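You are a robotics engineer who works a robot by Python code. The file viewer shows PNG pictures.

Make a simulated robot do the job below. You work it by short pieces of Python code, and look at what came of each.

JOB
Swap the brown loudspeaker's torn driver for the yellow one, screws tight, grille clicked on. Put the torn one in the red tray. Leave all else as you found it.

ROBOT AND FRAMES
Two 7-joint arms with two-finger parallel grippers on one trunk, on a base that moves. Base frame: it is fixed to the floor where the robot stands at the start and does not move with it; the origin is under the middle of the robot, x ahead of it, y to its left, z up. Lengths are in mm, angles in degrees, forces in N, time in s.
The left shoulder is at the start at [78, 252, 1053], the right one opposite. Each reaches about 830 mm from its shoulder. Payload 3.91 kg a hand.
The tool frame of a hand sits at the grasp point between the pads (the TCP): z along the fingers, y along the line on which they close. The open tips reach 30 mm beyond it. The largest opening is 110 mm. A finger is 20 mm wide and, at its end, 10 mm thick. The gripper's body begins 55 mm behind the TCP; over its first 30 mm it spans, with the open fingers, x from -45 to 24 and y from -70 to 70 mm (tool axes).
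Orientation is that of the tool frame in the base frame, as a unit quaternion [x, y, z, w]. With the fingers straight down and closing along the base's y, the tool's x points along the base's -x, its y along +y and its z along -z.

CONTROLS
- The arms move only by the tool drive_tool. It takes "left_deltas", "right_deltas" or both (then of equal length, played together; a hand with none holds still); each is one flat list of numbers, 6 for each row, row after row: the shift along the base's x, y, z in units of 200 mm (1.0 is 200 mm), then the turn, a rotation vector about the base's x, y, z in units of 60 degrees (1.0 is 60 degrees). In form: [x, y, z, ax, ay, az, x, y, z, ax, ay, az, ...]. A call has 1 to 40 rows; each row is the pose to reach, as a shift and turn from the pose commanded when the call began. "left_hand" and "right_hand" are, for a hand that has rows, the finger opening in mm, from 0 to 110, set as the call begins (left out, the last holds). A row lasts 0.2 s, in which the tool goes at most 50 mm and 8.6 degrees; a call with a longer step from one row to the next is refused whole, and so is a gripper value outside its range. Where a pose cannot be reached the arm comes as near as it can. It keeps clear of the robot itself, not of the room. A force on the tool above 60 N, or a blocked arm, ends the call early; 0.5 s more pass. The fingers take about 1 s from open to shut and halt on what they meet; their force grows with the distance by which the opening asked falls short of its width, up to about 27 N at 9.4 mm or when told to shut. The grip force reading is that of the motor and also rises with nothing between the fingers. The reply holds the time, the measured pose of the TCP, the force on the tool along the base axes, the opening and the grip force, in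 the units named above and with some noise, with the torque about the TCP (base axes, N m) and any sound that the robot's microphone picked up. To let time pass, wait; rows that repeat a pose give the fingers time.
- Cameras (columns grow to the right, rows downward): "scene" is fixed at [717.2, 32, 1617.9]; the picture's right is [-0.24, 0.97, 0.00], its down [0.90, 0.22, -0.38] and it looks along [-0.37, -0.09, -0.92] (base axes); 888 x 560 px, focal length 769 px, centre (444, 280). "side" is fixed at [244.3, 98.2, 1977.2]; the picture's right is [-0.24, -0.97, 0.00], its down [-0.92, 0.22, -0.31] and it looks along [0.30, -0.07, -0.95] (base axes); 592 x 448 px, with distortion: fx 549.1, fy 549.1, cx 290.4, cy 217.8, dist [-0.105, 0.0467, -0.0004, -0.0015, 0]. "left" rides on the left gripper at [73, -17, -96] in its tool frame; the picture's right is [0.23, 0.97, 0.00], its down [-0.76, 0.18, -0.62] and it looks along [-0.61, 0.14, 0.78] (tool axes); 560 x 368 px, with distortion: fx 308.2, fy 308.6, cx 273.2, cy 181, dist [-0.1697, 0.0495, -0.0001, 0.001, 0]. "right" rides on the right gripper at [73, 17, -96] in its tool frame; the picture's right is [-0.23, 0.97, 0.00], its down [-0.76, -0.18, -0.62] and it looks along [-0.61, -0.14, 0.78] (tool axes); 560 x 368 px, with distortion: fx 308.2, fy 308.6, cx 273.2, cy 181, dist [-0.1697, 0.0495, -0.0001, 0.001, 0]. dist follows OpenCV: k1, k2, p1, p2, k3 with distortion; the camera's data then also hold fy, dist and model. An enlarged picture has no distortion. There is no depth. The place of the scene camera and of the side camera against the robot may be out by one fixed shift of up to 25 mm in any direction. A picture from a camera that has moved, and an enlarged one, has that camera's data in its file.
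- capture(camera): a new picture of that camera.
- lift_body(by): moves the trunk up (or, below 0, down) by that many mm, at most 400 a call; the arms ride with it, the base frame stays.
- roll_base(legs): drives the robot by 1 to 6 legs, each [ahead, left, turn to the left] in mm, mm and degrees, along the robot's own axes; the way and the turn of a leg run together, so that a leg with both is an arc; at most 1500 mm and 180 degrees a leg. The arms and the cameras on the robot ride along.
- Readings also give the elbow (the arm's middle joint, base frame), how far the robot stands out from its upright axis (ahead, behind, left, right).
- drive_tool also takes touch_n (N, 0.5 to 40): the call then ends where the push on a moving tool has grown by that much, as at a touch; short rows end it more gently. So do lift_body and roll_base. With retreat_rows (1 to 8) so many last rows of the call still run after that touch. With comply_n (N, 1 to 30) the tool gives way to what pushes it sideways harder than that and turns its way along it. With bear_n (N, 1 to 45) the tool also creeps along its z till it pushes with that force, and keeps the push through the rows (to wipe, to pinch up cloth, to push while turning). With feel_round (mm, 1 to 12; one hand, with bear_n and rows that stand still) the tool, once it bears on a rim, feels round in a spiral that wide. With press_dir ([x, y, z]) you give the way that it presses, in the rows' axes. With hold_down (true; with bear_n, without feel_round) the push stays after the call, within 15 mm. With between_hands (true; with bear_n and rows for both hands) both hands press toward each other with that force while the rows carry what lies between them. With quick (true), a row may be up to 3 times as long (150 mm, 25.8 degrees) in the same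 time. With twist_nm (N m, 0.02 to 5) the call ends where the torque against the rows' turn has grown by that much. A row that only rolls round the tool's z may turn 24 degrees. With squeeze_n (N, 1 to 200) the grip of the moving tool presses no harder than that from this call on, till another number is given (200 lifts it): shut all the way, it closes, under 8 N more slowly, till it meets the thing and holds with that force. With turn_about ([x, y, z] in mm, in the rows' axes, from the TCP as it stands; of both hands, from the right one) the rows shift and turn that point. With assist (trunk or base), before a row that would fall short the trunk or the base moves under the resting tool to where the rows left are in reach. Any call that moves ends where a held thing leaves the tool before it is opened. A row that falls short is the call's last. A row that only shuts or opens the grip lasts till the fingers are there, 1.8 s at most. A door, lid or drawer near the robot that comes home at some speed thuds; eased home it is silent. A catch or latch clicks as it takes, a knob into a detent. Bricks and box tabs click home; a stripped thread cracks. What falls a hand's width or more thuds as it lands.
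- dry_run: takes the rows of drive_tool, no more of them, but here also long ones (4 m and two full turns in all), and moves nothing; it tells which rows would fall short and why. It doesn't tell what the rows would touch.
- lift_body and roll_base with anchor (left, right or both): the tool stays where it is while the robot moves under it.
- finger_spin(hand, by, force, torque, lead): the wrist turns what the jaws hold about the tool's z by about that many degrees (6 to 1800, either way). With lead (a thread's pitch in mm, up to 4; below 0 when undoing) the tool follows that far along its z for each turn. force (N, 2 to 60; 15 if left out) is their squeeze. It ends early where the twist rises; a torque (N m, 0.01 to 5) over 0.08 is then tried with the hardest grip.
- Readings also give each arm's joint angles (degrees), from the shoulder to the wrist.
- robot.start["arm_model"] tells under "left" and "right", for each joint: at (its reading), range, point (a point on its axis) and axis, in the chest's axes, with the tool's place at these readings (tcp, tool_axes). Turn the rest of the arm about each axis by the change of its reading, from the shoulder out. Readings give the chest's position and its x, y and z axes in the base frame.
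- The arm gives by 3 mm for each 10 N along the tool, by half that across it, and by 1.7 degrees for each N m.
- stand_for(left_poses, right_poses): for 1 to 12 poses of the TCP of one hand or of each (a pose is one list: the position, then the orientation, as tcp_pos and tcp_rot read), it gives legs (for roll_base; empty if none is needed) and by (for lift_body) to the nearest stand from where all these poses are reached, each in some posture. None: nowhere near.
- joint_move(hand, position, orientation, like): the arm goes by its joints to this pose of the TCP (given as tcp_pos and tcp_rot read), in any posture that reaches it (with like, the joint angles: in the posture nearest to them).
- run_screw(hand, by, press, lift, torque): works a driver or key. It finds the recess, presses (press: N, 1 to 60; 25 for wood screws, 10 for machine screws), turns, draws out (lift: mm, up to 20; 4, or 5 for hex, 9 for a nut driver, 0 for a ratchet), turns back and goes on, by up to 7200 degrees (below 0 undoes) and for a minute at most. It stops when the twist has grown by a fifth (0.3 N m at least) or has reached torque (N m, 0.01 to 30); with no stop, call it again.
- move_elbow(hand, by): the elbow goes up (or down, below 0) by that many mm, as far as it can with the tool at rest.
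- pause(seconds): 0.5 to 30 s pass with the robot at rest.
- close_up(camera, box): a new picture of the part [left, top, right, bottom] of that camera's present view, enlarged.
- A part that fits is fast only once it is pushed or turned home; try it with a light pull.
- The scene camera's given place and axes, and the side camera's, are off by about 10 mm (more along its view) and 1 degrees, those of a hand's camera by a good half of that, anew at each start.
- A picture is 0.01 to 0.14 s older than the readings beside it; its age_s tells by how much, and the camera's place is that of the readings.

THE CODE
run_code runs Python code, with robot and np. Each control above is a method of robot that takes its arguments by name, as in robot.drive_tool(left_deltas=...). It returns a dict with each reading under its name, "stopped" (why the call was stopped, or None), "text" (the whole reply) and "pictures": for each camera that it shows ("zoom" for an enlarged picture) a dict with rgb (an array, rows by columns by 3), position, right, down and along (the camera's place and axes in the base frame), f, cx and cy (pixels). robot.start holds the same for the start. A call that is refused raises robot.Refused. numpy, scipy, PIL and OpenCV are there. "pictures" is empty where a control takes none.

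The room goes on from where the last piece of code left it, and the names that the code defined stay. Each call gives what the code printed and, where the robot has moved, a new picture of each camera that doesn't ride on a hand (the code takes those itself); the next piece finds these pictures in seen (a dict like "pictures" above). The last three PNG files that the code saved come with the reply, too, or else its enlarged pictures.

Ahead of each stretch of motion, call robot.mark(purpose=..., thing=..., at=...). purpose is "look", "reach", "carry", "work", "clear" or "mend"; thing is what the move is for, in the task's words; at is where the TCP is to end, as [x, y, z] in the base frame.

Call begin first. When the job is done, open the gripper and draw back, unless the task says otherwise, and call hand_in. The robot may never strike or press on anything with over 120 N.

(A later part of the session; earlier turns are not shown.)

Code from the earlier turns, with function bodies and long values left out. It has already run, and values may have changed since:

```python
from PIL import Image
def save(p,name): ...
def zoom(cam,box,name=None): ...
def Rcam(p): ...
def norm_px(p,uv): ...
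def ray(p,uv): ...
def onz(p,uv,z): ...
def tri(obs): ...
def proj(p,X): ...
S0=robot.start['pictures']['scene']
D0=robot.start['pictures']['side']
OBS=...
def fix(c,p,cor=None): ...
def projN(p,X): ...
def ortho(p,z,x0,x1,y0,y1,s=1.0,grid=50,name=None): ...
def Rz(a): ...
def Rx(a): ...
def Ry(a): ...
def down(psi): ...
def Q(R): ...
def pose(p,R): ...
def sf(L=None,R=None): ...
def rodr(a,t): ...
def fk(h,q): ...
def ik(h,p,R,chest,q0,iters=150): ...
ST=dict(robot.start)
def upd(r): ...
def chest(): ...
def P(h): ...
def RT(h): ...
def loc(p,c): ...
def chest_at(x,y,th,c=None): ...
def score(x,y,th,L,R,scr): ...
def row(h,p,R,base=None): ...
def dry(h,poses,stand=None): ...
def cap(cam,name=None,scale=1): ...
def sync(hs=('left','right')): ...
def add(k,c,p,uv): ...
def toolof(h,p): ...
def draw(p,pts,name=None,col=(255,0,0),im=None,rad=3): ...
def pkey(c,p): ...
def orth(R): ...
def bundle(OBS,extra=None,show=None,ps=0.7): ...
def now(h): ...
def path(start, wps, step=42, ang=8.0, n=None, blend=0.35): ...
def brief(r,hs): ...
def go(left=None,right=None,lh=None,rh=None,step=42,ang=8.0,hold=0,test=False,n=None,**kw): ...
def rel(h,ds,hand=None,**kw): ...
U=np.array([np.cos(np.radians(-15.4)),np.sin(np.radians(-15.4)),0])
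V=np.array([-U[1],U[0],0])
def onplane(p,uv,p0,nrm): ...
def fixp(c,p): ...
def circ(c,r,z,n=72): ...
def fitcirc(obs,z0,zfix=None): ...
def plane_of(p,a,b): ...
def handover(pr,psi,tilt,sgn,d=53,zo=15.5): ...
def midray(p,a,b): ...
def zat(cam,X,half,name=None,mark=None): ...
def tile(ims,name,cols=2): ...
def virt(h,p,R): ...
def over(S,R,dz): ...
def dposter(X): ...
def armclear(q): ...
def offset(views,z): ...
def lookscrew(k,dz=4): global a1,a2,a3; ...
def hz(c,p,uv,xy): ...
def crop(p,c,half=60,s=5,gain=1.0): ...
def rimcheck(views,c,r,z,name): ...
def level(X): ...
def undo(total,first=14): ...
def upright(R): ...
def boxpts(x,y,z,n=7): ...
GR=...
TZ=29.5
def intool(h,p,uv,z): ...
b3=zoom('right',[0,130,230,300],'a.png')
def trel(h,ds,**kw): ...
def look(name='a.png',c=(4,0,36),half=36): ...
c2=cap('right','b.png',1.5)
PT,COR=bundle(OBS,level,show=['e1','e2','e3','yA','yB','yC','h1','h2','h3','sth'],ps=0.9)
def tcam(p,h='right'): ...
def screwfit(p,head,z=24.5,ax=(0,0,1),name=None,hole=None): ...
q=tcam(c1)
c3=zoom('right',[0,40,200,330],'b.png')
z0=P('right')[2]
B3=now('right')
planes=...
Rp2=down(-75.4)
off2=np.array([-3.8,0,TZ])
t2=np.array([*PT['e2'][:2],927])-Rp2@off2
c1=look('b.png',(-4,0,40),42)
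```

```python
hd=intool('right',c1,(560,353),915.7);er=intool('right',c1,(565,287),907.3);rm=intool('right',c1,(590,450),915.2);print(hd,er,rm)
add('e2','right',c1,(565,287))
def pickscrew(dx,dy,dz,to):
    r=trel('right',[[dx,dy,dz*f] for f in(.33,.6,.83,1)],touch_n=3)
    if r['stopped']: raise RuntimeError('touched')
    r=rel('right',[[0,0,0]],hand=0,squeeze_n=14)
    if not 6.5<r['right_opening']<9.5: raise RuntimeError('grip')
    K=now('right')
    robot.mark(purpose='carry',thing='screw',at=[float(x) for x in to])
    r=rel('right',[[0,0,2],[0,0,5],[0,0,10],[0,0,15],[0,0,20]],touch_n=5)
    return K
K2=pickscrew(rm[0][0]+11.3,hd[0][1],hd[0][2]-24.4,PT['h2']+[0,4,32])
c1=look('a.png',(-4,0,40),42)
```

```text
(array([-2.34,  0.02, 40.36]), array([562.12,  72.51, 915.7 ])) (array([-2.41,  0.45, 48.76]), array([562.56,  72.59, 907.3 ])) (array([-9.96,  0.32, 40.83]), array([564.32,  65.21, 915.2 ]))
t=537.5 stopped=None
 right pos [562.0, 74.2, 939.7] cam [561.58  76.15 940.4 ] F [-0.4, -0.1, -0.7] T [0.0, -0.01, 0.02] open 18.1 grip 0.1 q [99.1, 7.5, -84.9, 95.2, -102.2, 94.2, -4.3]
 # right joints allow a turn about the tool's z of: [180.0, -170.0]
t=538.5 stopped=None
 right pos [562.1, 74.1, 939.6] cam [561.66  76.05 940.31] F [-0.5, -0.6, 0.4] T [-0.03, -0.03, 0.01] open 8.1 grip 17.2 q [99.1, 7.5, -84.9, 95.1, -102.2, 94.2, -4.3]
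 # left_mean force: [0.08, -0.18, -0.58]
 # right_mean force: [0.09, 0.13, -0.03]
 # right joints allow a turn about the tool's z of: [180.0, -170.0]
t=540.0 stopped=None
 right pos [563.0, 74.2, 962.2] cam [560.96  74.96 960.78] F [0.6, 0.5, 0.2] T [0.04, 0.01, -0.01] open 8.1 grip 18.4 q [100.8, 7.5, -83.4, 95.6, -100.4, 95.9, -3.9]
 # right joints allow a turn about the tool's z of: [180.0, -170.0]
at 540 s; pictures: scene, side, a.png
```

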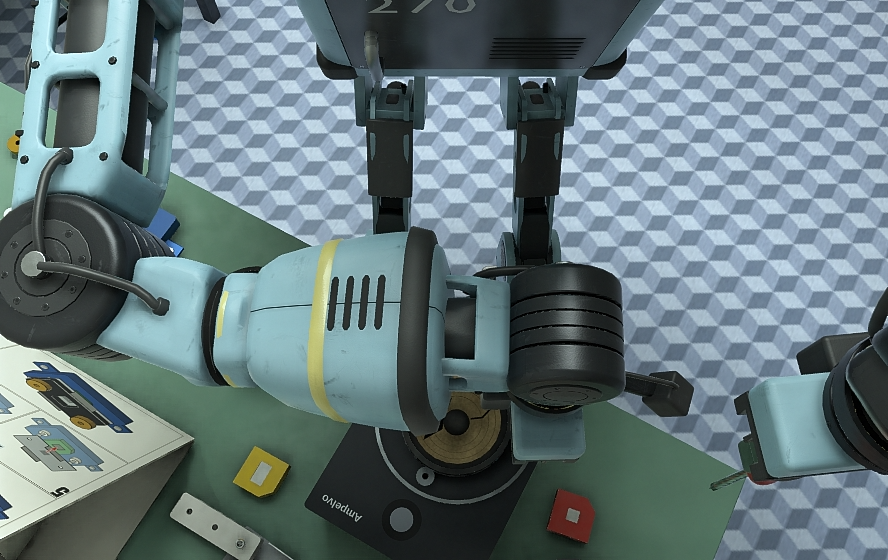

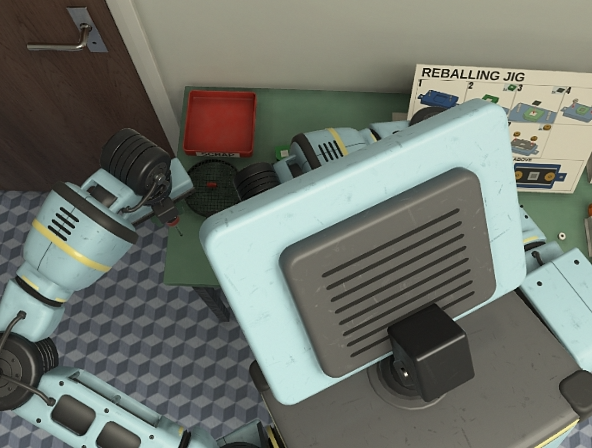

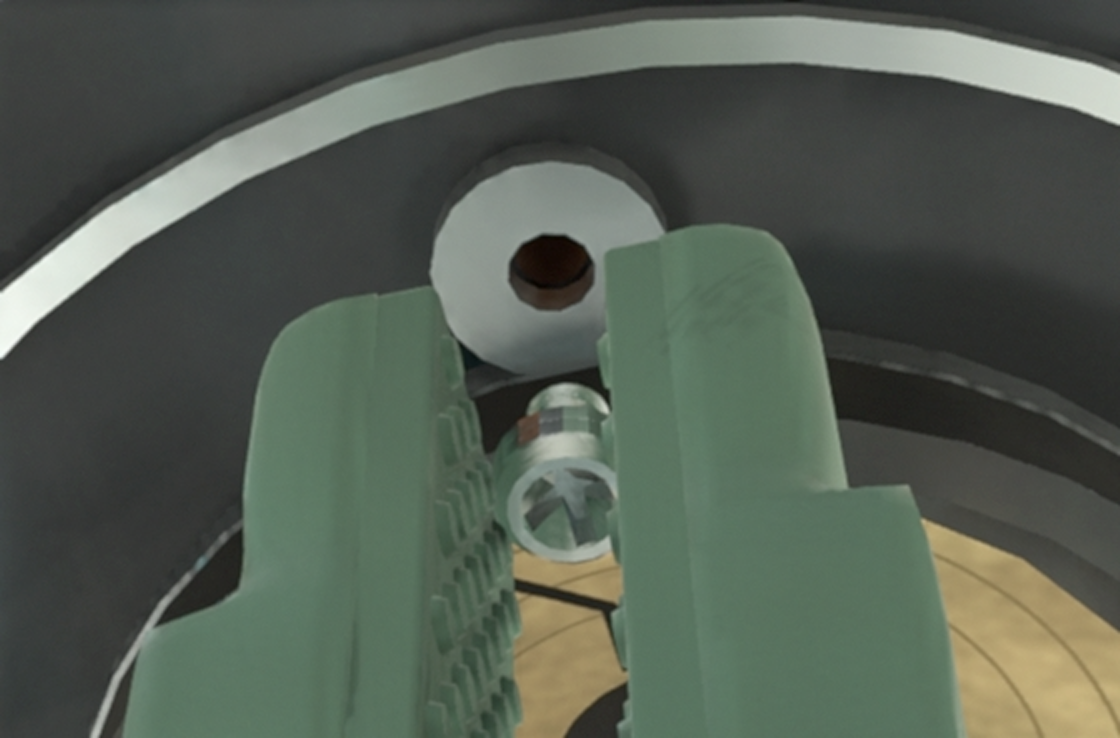

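```python
add('e2','right',c1,(551.5,271.5))
top,SC=screwfit(c1,(570,511),name='b.png');print(top,SC)
Rb2=down(-85)
t=PT['h2']+[0.8,0.3,7.5]-Rb2@SC
go(right=[([t[0]-8,t[1]+10,965],Rb2),(t+[0,0,25],Rb2),(t,Rb2)],step=38)
c1=look('a.png',(-4,0,36))
```

```text
[-3.65  0.11 24.5 ] [-3.65  0.11 36.5 ]
t=542.9 stopped=None
 right pos [718.4, -183.5, 857.9] cam [ 717.3  -183.04  859.75] F [0.7, 0.3, 0.4] T [0.03, 0.05, 0.0] open 8.1 grip 18.1 q [90.3, 43.8, -82.6, 93.6, -106.2, 83.6, -31.4]
 # right joints allow a turn about the tool's z of: [210.0, -140.0]
at 543 s; pictures: scene, side, b.png, a.png
```

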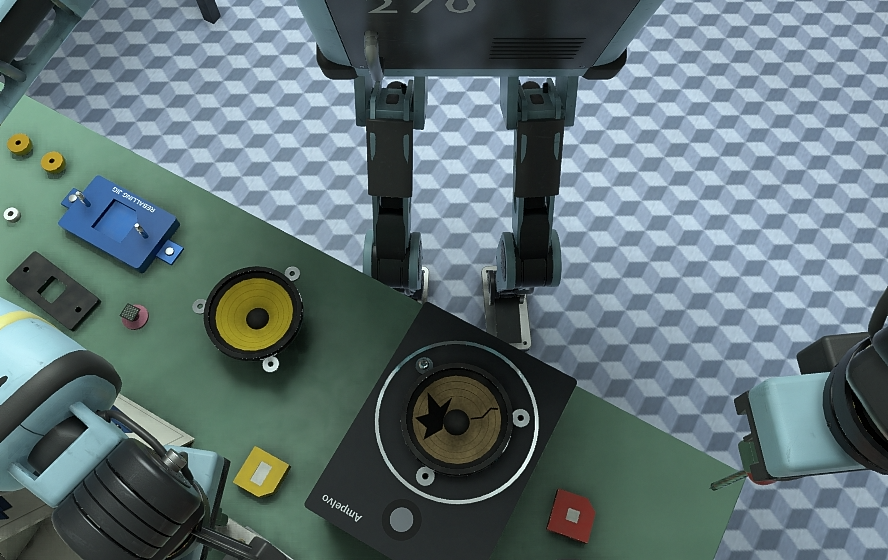

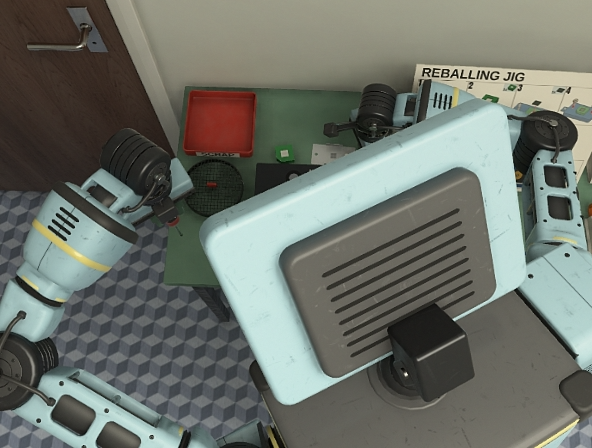

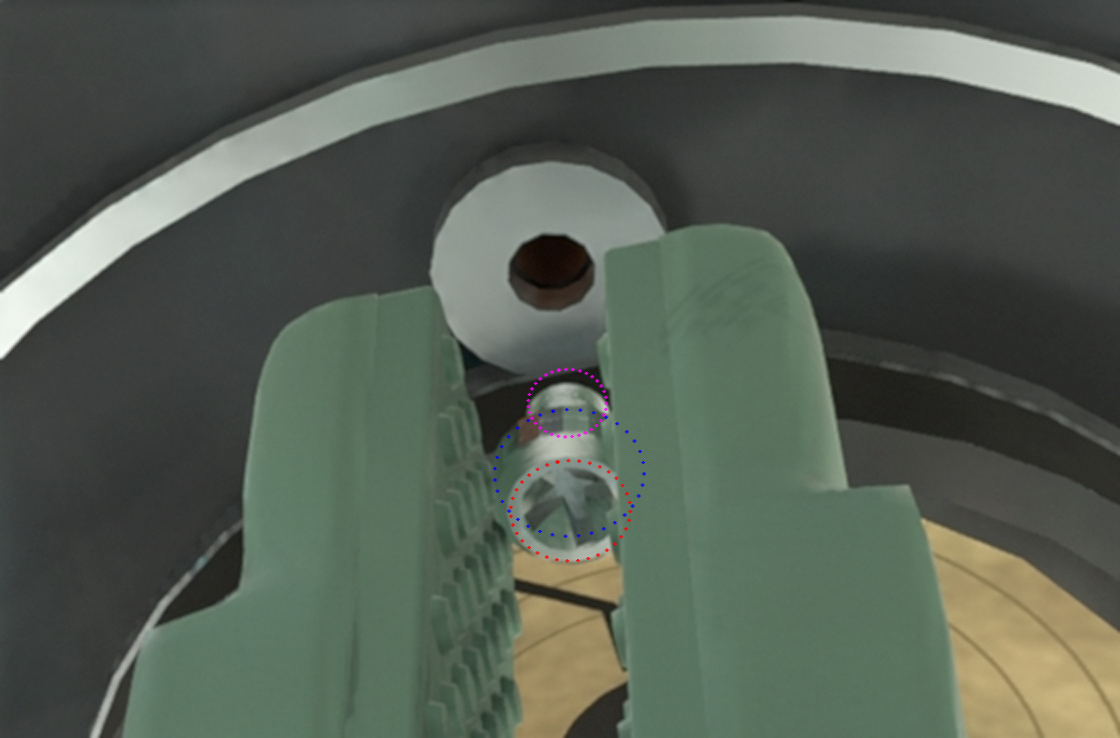

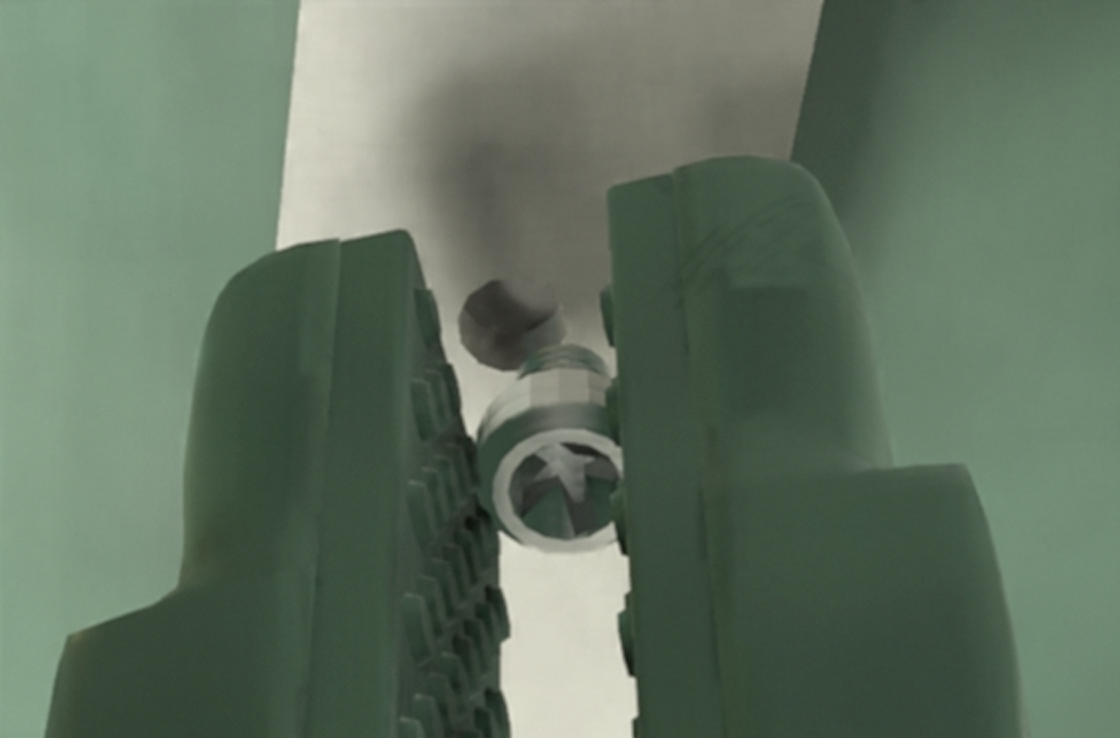

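```python
def zavg(h='right'): return (P(h)[2]+now(h)[0][2])/2
H=onz(tcam(c1),(513,324),zavg()-814.5);top,SC=screwfit(c1,(568,491));d=H-SC;print(H,SC,d)
add('h2','right',c1,(513,324))
def putscrew(d,R=None,extra=7.2):
    z0=zavg();R=now('right')[1] if R is None else R
    zs=[d[2]*0.35,d[2]*0.62]+list(np.arange(d[2]-1.4,d[2]+extra,1.2))
    r=rel('right',[R@np.array([d[0],d[1],z]) for z in zs],touch_n=1.5)
    print('sank',z0-zavg(),'in hole',z0-zavg()-d[2]);return r
r=putscrew(d+[0,0.1,0]);c1=look('a.png',(-4,0,36))
```

```text
[-5.1  -2.87 44.33] [-3.54  0.19 36.5 ] [-1.56 -3.06  7.83]
t=544.7 stopped=stopped in row 6 (right hand): the force on the tool changed by as much as was asked; the commanded pose now lies on the row's line, as far along as the tool got
 right pos [715.1, -185.6, 851.5] cam [ 715.   -183.69  849.86] F [0.2, 0.4, 0.2] T [-0.01, -0.02, 0.02] open 8.1 grip 18.2 q [90.9, 44.3, -84.5, 94.1, -105.9, 82.1, -31.0]
 # right joints allow a turn about the tool's z of: [210.0, -140.0]
 # stopped in row 6 (right hand): the force on the tool changed by as much as was asked; the commanded pose now lies on the row's line, as far along as the tool got
sank 8.149250512037952 in hole 0.32179987234779617
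at 545 s; pictures: scene, side, a.png
```

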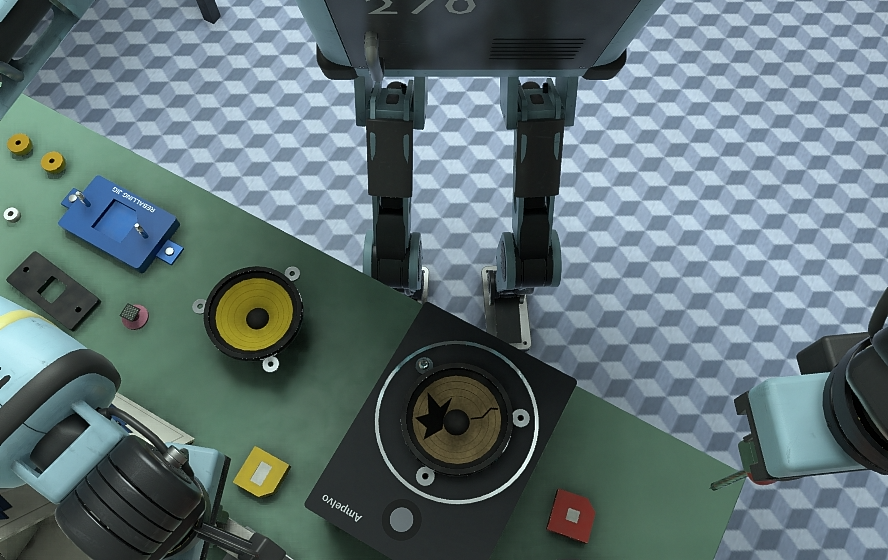

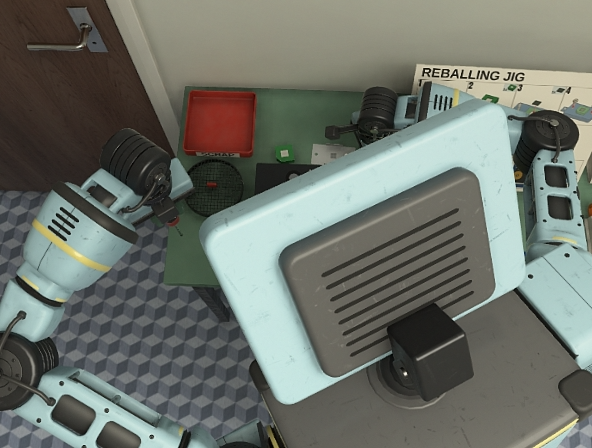

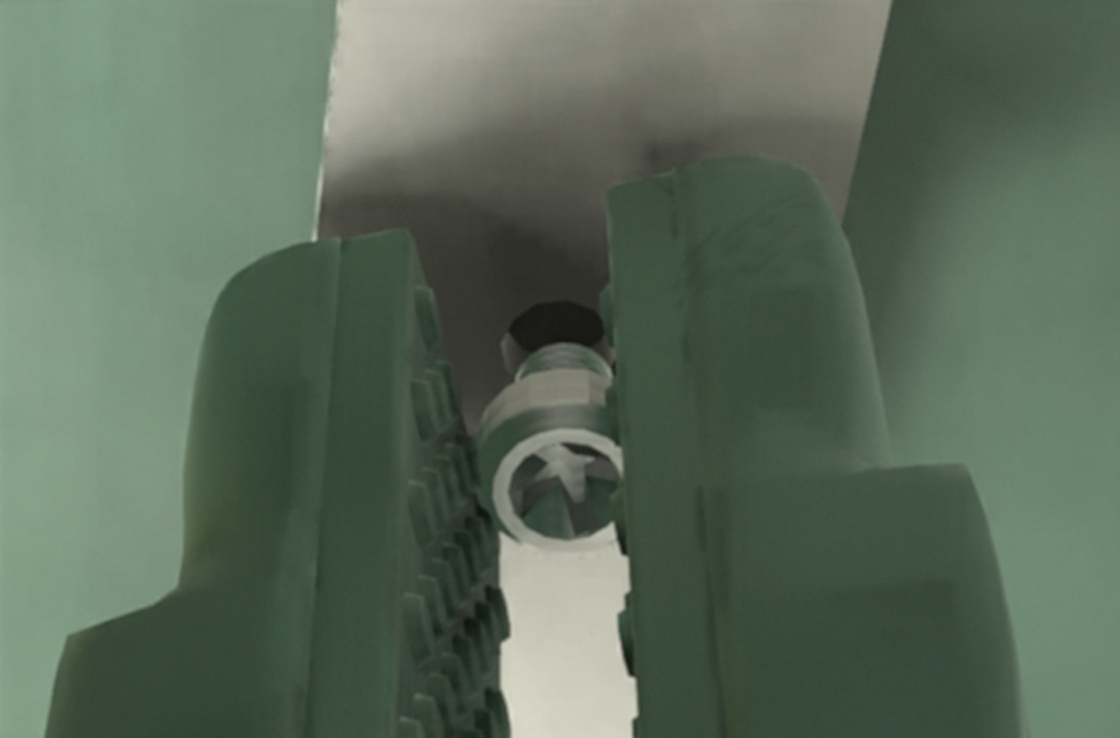

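```python
q=tcam(c1);d=onz(q,(558,350),35.3)-onz(q,(563,385),35.0);print(d)
z0=zavg()
r=trel('right',[[d[0],d[1],z] for z in(-0.6,-0.3,0.8,2,3.2,4.4,5.6,6.8)],touch_n=1.5);print('sank',z0-zavg())
c1=look('a.png',(-4,0,36))
```

```text
[1.92 0.16 0.3 ]
t=546.7 stopped=stopped in row 8 (right hand): the force on the tool changed by as much as was asked; the commanded pose now lies on the row's line, as far along as the tool got
 right pos [715.3, -182.7, 847.8] cam [ 713.8  -181.43  847.08] F [0.0, 0.5, 0.2] T [-0.04, 0.01, -0.01] open 8.1 grip 18.0 q [90.6, 43.8, -84.6, 93.6, -106.2, 81.8, -30.9]
 # right joints allow a turn about the tool's z of: [210.0, -140.0]
 # stopped in row 8 (right hand): the force on the tool changed by as much as was asked; the commanded pose now lies on the row's line, as far along as the tool got
sank 3.2379076703900864
at 547 s; pictures: scene, side, a.png
```

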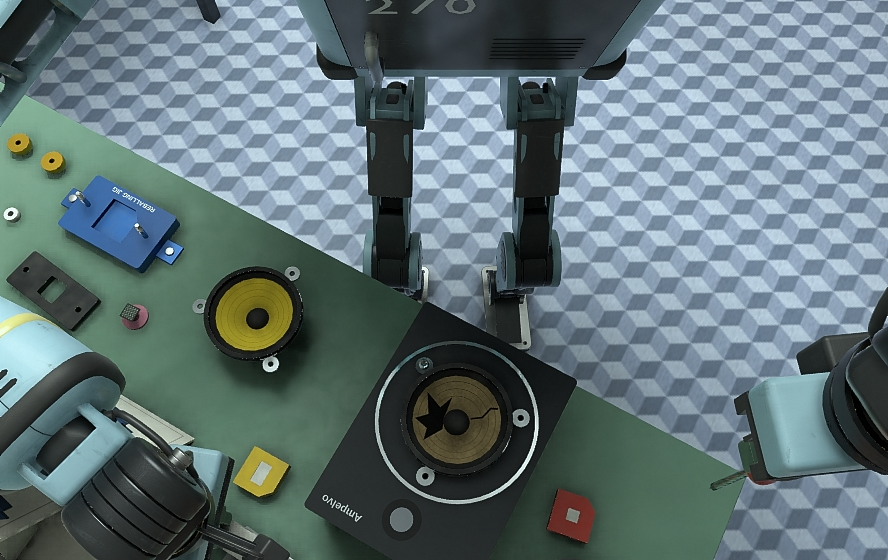

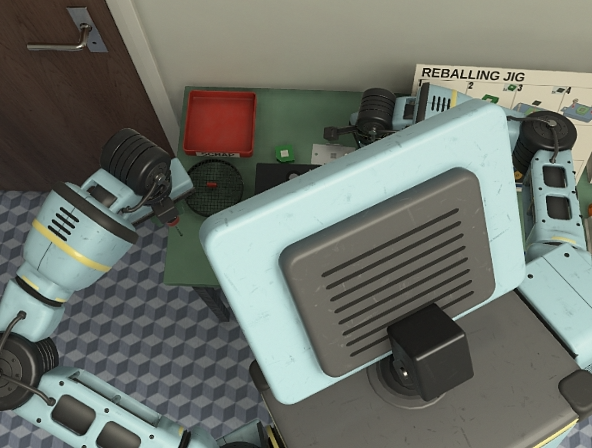

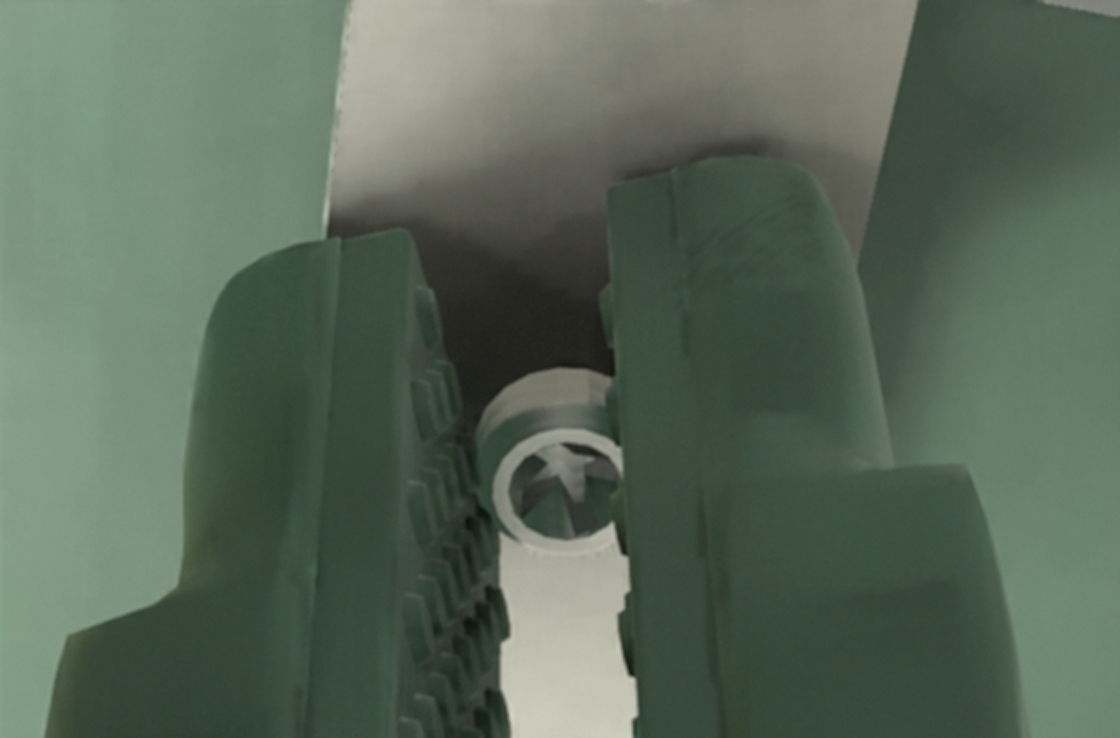

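```python
B2=now('right')
robot.mark(purpose='clear',thing='screw',at=list(B2[0]+[0,0,15]))
rel('right',[[0,0,0],[0,0,0],[0,0,5],[0,0,15]],hand=18)
c4=look('a.png',(-4,0,45),75)
Rp3=down(-135.4)@Ry(-12);HT3=np.array([4.4,0,24.35]);t=np.array([*PT['e3'][:2],915.7+16])-Rp3@HT3
robot.mark(purpose='reach',thing='screw',at=list(t+[0,0,-16]))
go(right=[([710,-178,985],down(-92)),(t+[0,0,28],Rp3),(t,Rp3)],step=40)
c1=look('b.png',(1,0,38),42)
```

```text
t=548.1 stopped=None
 right pos [713.6, -182.1, 860.7] cam [ 713.63 -180.99  861.92] F [1.2, -0.2, 0.0] T [-0.01, 0.01, 0.03] open 18.1 grip 0.0 q [91.7, 44.4, -83.9, 95.0, -105.3, 83.3, -30.4]
 # right joints allow a turn about the tool's z of: [220.0, -140.0]
t=550.7 stopped=None
 right pos [539.4, -24.6, 957.0] cam [538.3  -23.04 955.88] F [0.3, 0.4, 0.2] T [-0.01, 0.01, -0.01] open 18.1 grip 0.0 q [105.4, 19.8, -89.6, 108.0, -86.4, 96.6, 58.0]
 # right joints allow a turn about the tool's z of: [110.0, -230.0]
at 551 s; pictures: scene, side, a.png, b.png
```

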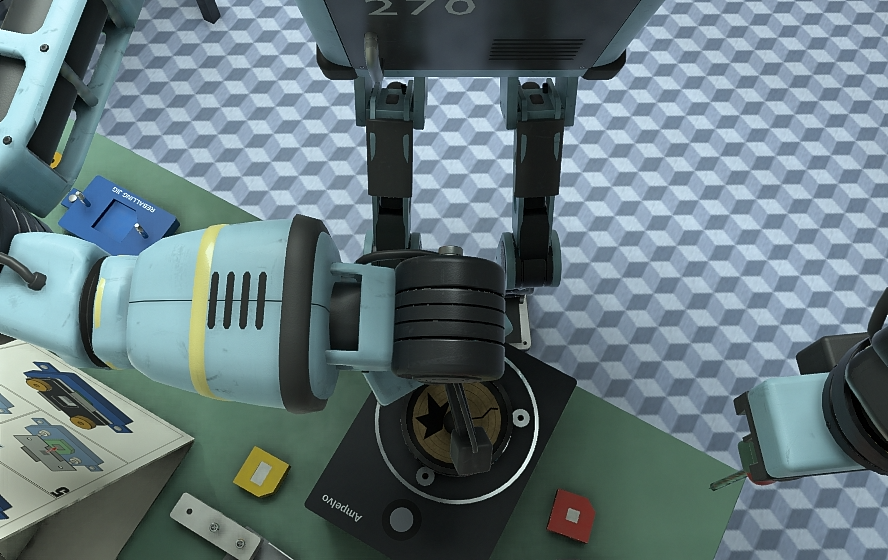

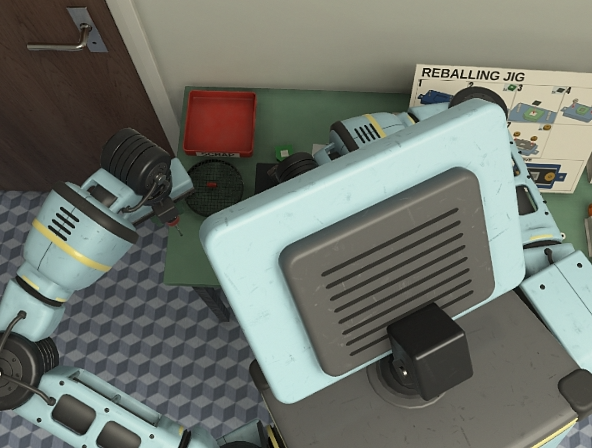

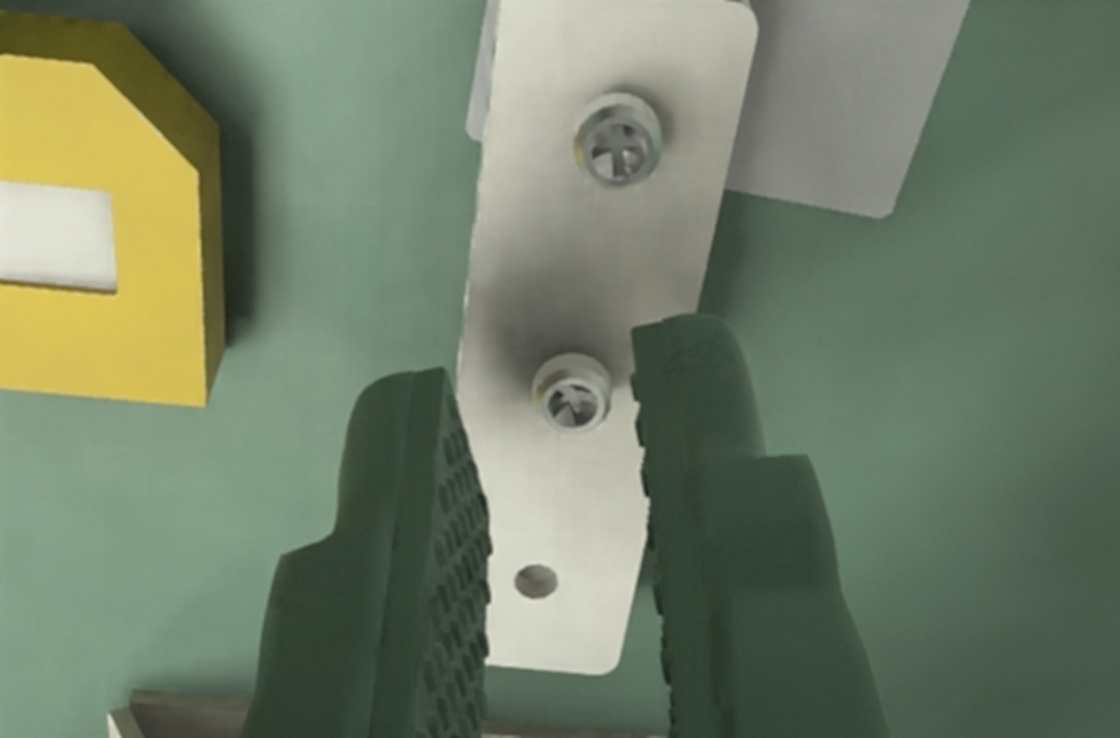

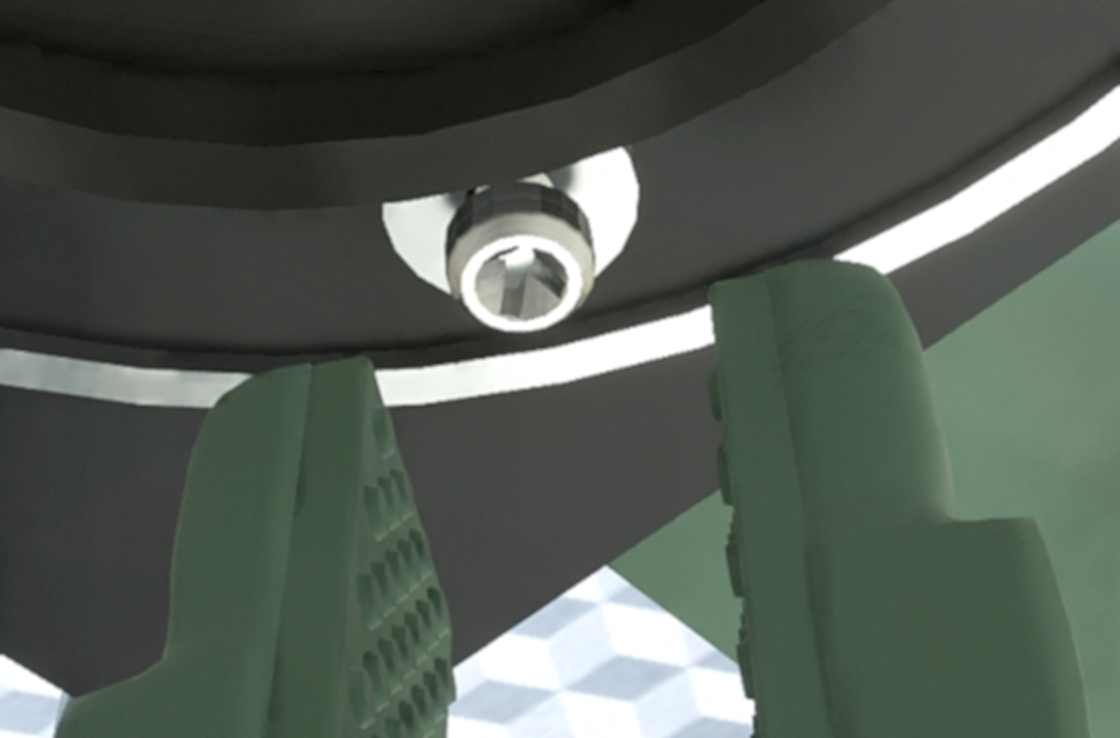

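```python
add('h1','right',c4,(536,581))
t,R=now('right');dzc=zavg()-t[2]
hd=intool('right',c1,(521,283),915.7-dzc);rm=intool('right',c1,(505,184),915.2-dzc);er=intool('right',c1,(511,202),907.3-dzc);print(hd,rm,er)
HT3=np.array([3.8,0,24.35]);d=R@(hd[0]-HT3);print(d)
def pickscrew(d,to):
    r=rel('right',[[d[0],d[1],d[2]*f] for f in(.33,.6,.83,1)],touch_n=3)
    if r['stopped']: raise RuntimeError('touched')
    r=rel('right',[[0,0,0]],hand=0,squeeze_n=14)
    if not 6.5<r['right_opening']<9.5: raise RuntimeError('grip')
    K=now('right')
    robot.mark(purpose='carry',thing='screw',at=[float(x) for x in to])
    r=rel('right',[[0,0,2],[0,0,5],[0,0,10],[0,0,15],[0,0,20]],touch_n=5)
    return K
K3=pickscrew(d,PT['h1']+[0,3,32])
c1=look('a.png',(6,0,38),42)
```

```text
(array([ 6.73, -1.49, 40.22]), array([536.  , -23.26, 915.14])) (array([13.63, -0.83, 39.26]), array([541.42, -18.85, 914.64])) (array([ 8.13, -1.84, 48.51]), array([535.51, -23.27, 906.74]))
[ -1.35   0.74 -16.13]
t=551.8 stopped=None
 right pos [537.3, -23.2, 939.8] cam [538.04 -20.51 941.02] F [-0.4, 0.4, 0.2] T [-0.04, 0.0, 0.0] open 18.1 grip 0.0 q [103.9, 19.7, -90.7, 107.8, -88.3, 95.4, 57.7]
 # right joints allow a turn about the tool's z of: [110.0, -230.0]
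t=552.5 stopped=None
 right pos [537.4, -23.2, 939.7] cam [538.04 -20.4  940.92] F [0.4, -0.1, 0.1] T [0.0, 0.0, 0.0] open 8.1 grip 18.1 q [103.9, 19.7, -90.7, 107.7, -88.3, 95.4, 57.7]
 # left_mean force: [0.04, -0.22, -1.0]
 # right_mean force: [0.12, 0.32, 0.04]
 # right joints allow a turn about the tool's z of: [110.0, -230.0]
t=553.9 stopped=None
 right pos [536.9, -23.3, 960.3] cam [537.08 -23.02 960.32] F [0.0, -0.9, 0.3] T [0.02, 0.01, 0.0] open 8.1 grip 17.9 q [105.5, 19.8, -89.1, 108.4, -86.1, 96.9, 58.3]
 # right joints allow a turn about the tool's z of: [110.0, -230.0]
at 554 s; pictures: scene, side, a.png
```

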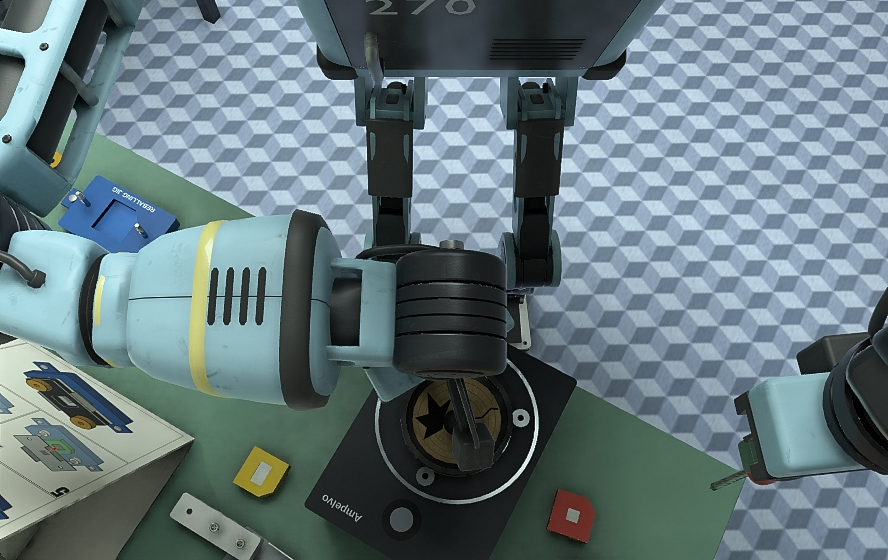

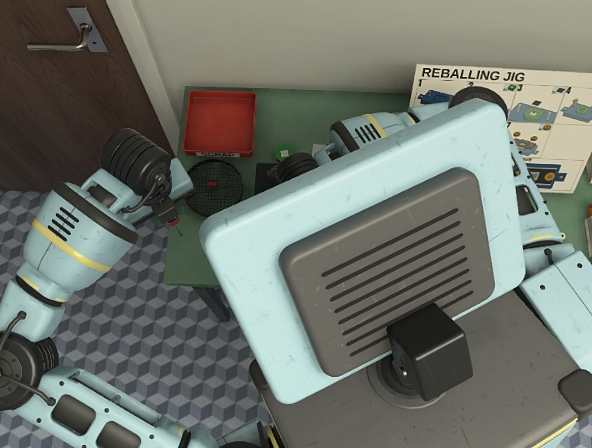

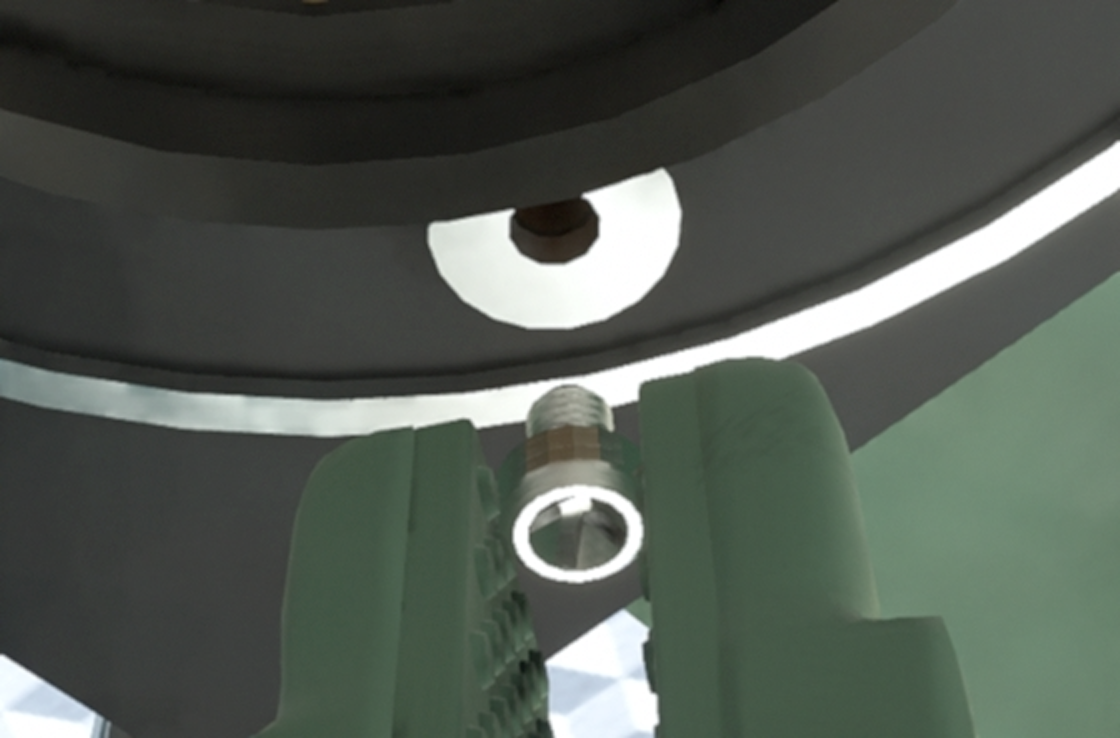

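```python
add('e3','right',c1,(554.5,229))
def screwfit(p,head,z=24.5,ax=(0,0,1),name=None):
    q=tcam(p);top=onz(q,head,z);ax=np.array(ax,float);ax/=np.linalg.norm(ax)
    e1=np.cross([0,1,0],ax);e1/=np.linalg.norm(e1);e2=np.cross(ax,e1);im=p['rgb'].copy()
    for s,r,col in((0,3.5,(255,0,0)),(4,4.4,(0,0,255)),(10.2,2.45,(255,0,255)),(11.3,1.9,(0,255,0))):
        im=draw(q,[top+s*ax+r*(np.cos(a)*e1+np.sin(a)*e2) for a in np.linspace(0,6.28,24)],None,col,im,1)
    if name:Image.fromarray(im).save(name)
    return top,top+11.3*ax
AX3=(0.208,0,0.978)
top,SC=screwfit(c1,(578,534),24.35,AX3,'b.png');print(top,SC)
PO=np.array([645.95,-241.1,810.])-np.array([50,-13.9,90])*0.1;PE=np.array([50,-13.9,90])*3.0
Rb1=down(-107)@Ry(-12)
t=PT['h1']+[0,0,6.5]-Rb1@SC
wp=[(np.array([t[0],t[1],965])-22*U+15*V,Rb1),(t+[0,0,25],Rb1),(t,Rb1)]
def clearpath(wp):
    q=ST['right_joint angles'];out=[]
    for p,R in path(now('right'),wp,20,4):
        q=ik('right',p,R,chest(),q)[0];out.append((round(min(dposter(p+R@g) for g in GR)),armclear(q)[0]))
    print('poster clearance (hand, forearm axis)',np.min(out,0))
    return np.min(out,0)
cl=clearpath(wp+[(t-[0,0,11],Rb1)])
assert cl[0]>6 and cl[1]>70
go(right=wp,step=38)
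c1=look('a.png',(6,0,36))
```

```text
[ 3.81  0.17 24.35] [ 6.16  0.17 35.4 ]
poster clearance (hand, forearm axis) [13 89]
t=556.5 stopped=None
 right pos [708.4, -216.2, 856.8] cam [ 707.8  -213.62  858.52] F [-0.3, 0.4, -0.9] T [-0.01, 0.01, 0.0] open 8.1 grip 17.5 q [98.5, 43.1, -94.6, 92.5, -101.9, 88.6, -7.9]
 # right joints allow a turn about the tool's z of: [180.0, -160.0]
at 556 s; pictures: scene, side, b.png, a.png
```

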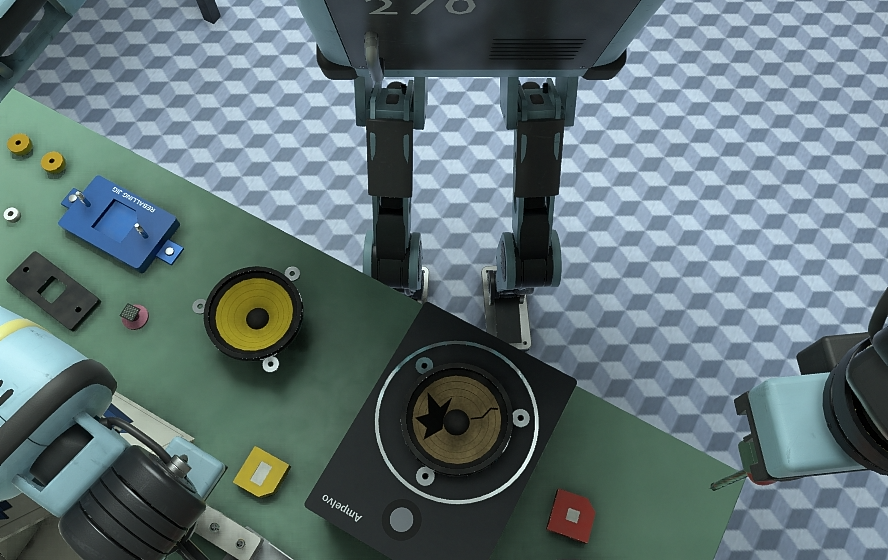

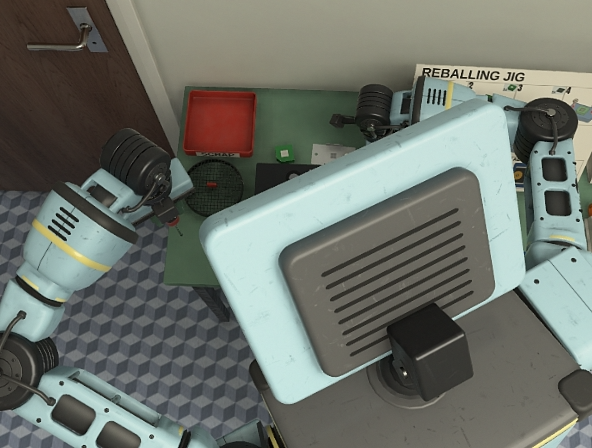

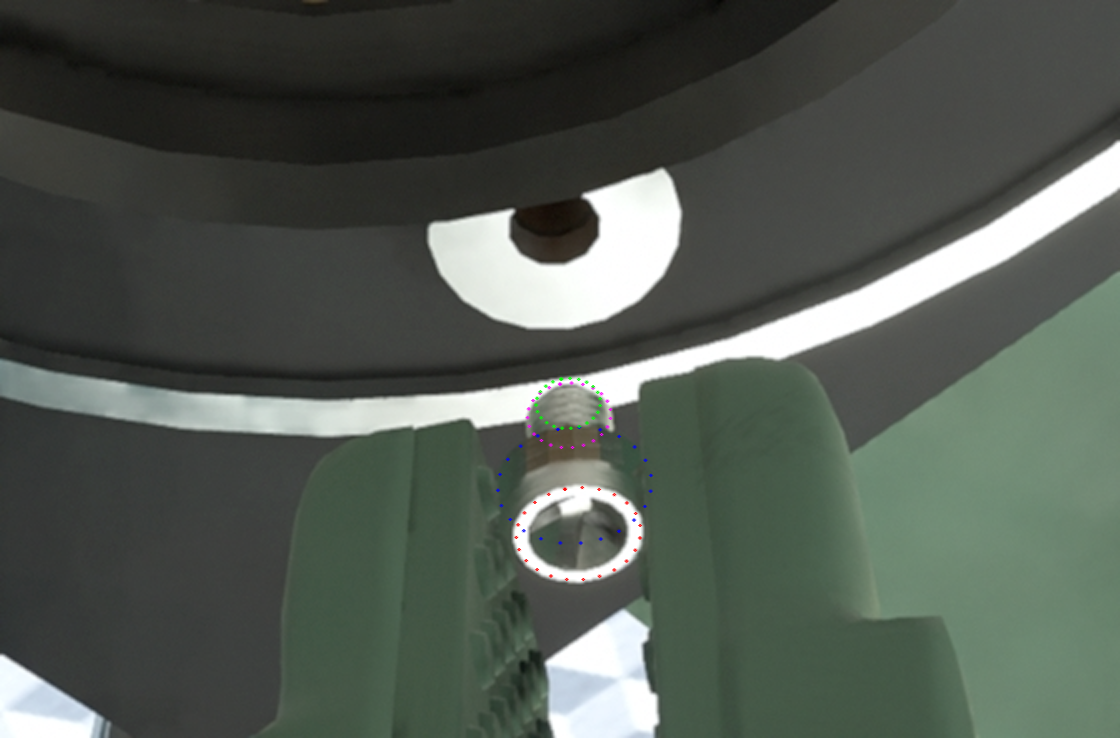

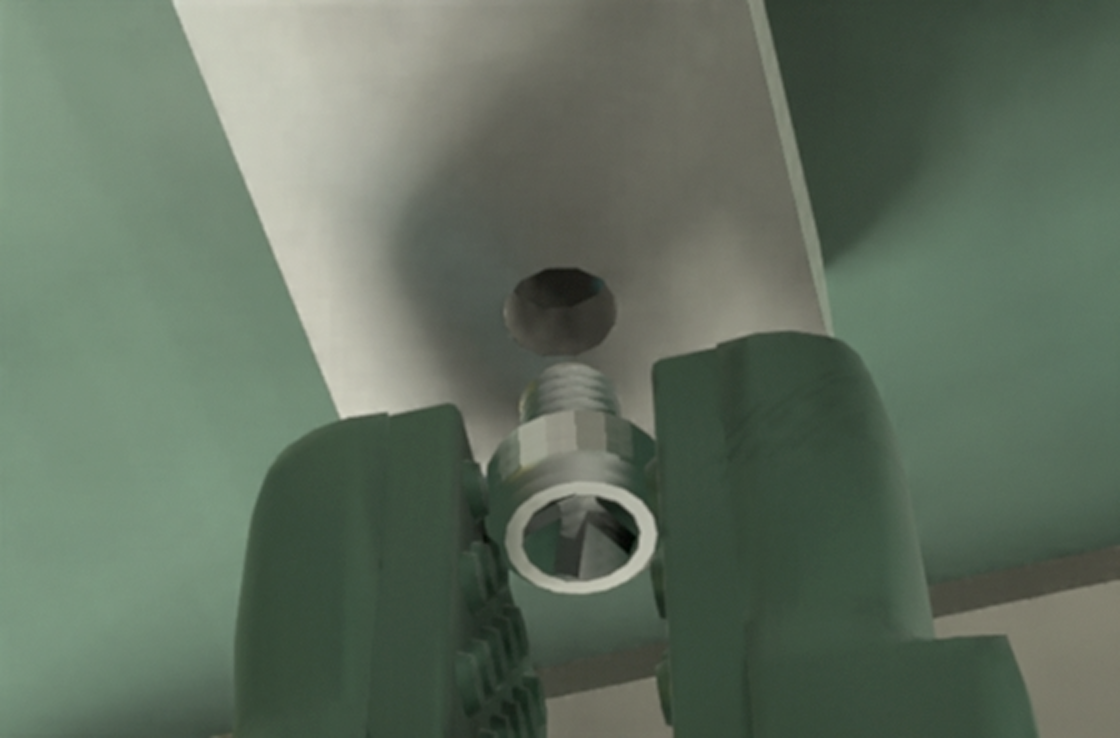

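```python
def aim(c,hole,head,zh,ztop,ax=(0,0,1)):
    t,R=now('right');H=intool('right',c,hole,zh-(zavg()-t[2]))[0];top,_=screwfit(c,head,ztop,ax)
    d=R@(H-top-10.8*np.array(ax));print('hole',H,'top',top,'move',d);return d
add('h1','right',c1,(560,311))
d=aim(c1,(560,311),(581,537),815.4,24.35,AX3)
r=putscrew(d,np.eye(3));c1=look('a.png',(6,0,36))
```

```text
hole [ 7.19 -0.06 41.67] top [ 3.91  0.18 24.35] move [-0.36 -0.29 -6.83]
t=558.8 stopped=None
 right pos [708.7, -215.8, 856.7] cam [ 708.32 -214.3   857.68] F [0.3, -0.6, 0.2] T [0.01, -0.02, 0.0] open 8.1 grip 17.7 q [99.4, 43.0, -95.8, 92.4, -101.4, 87.8, -7.8]
 # right joints allow a turn about the tool's z of: [180.0, -160.0]
sank 0.4691653182289883 in hole 7.297025169744112
at 559 s; pictures: scene, side, a.png
```

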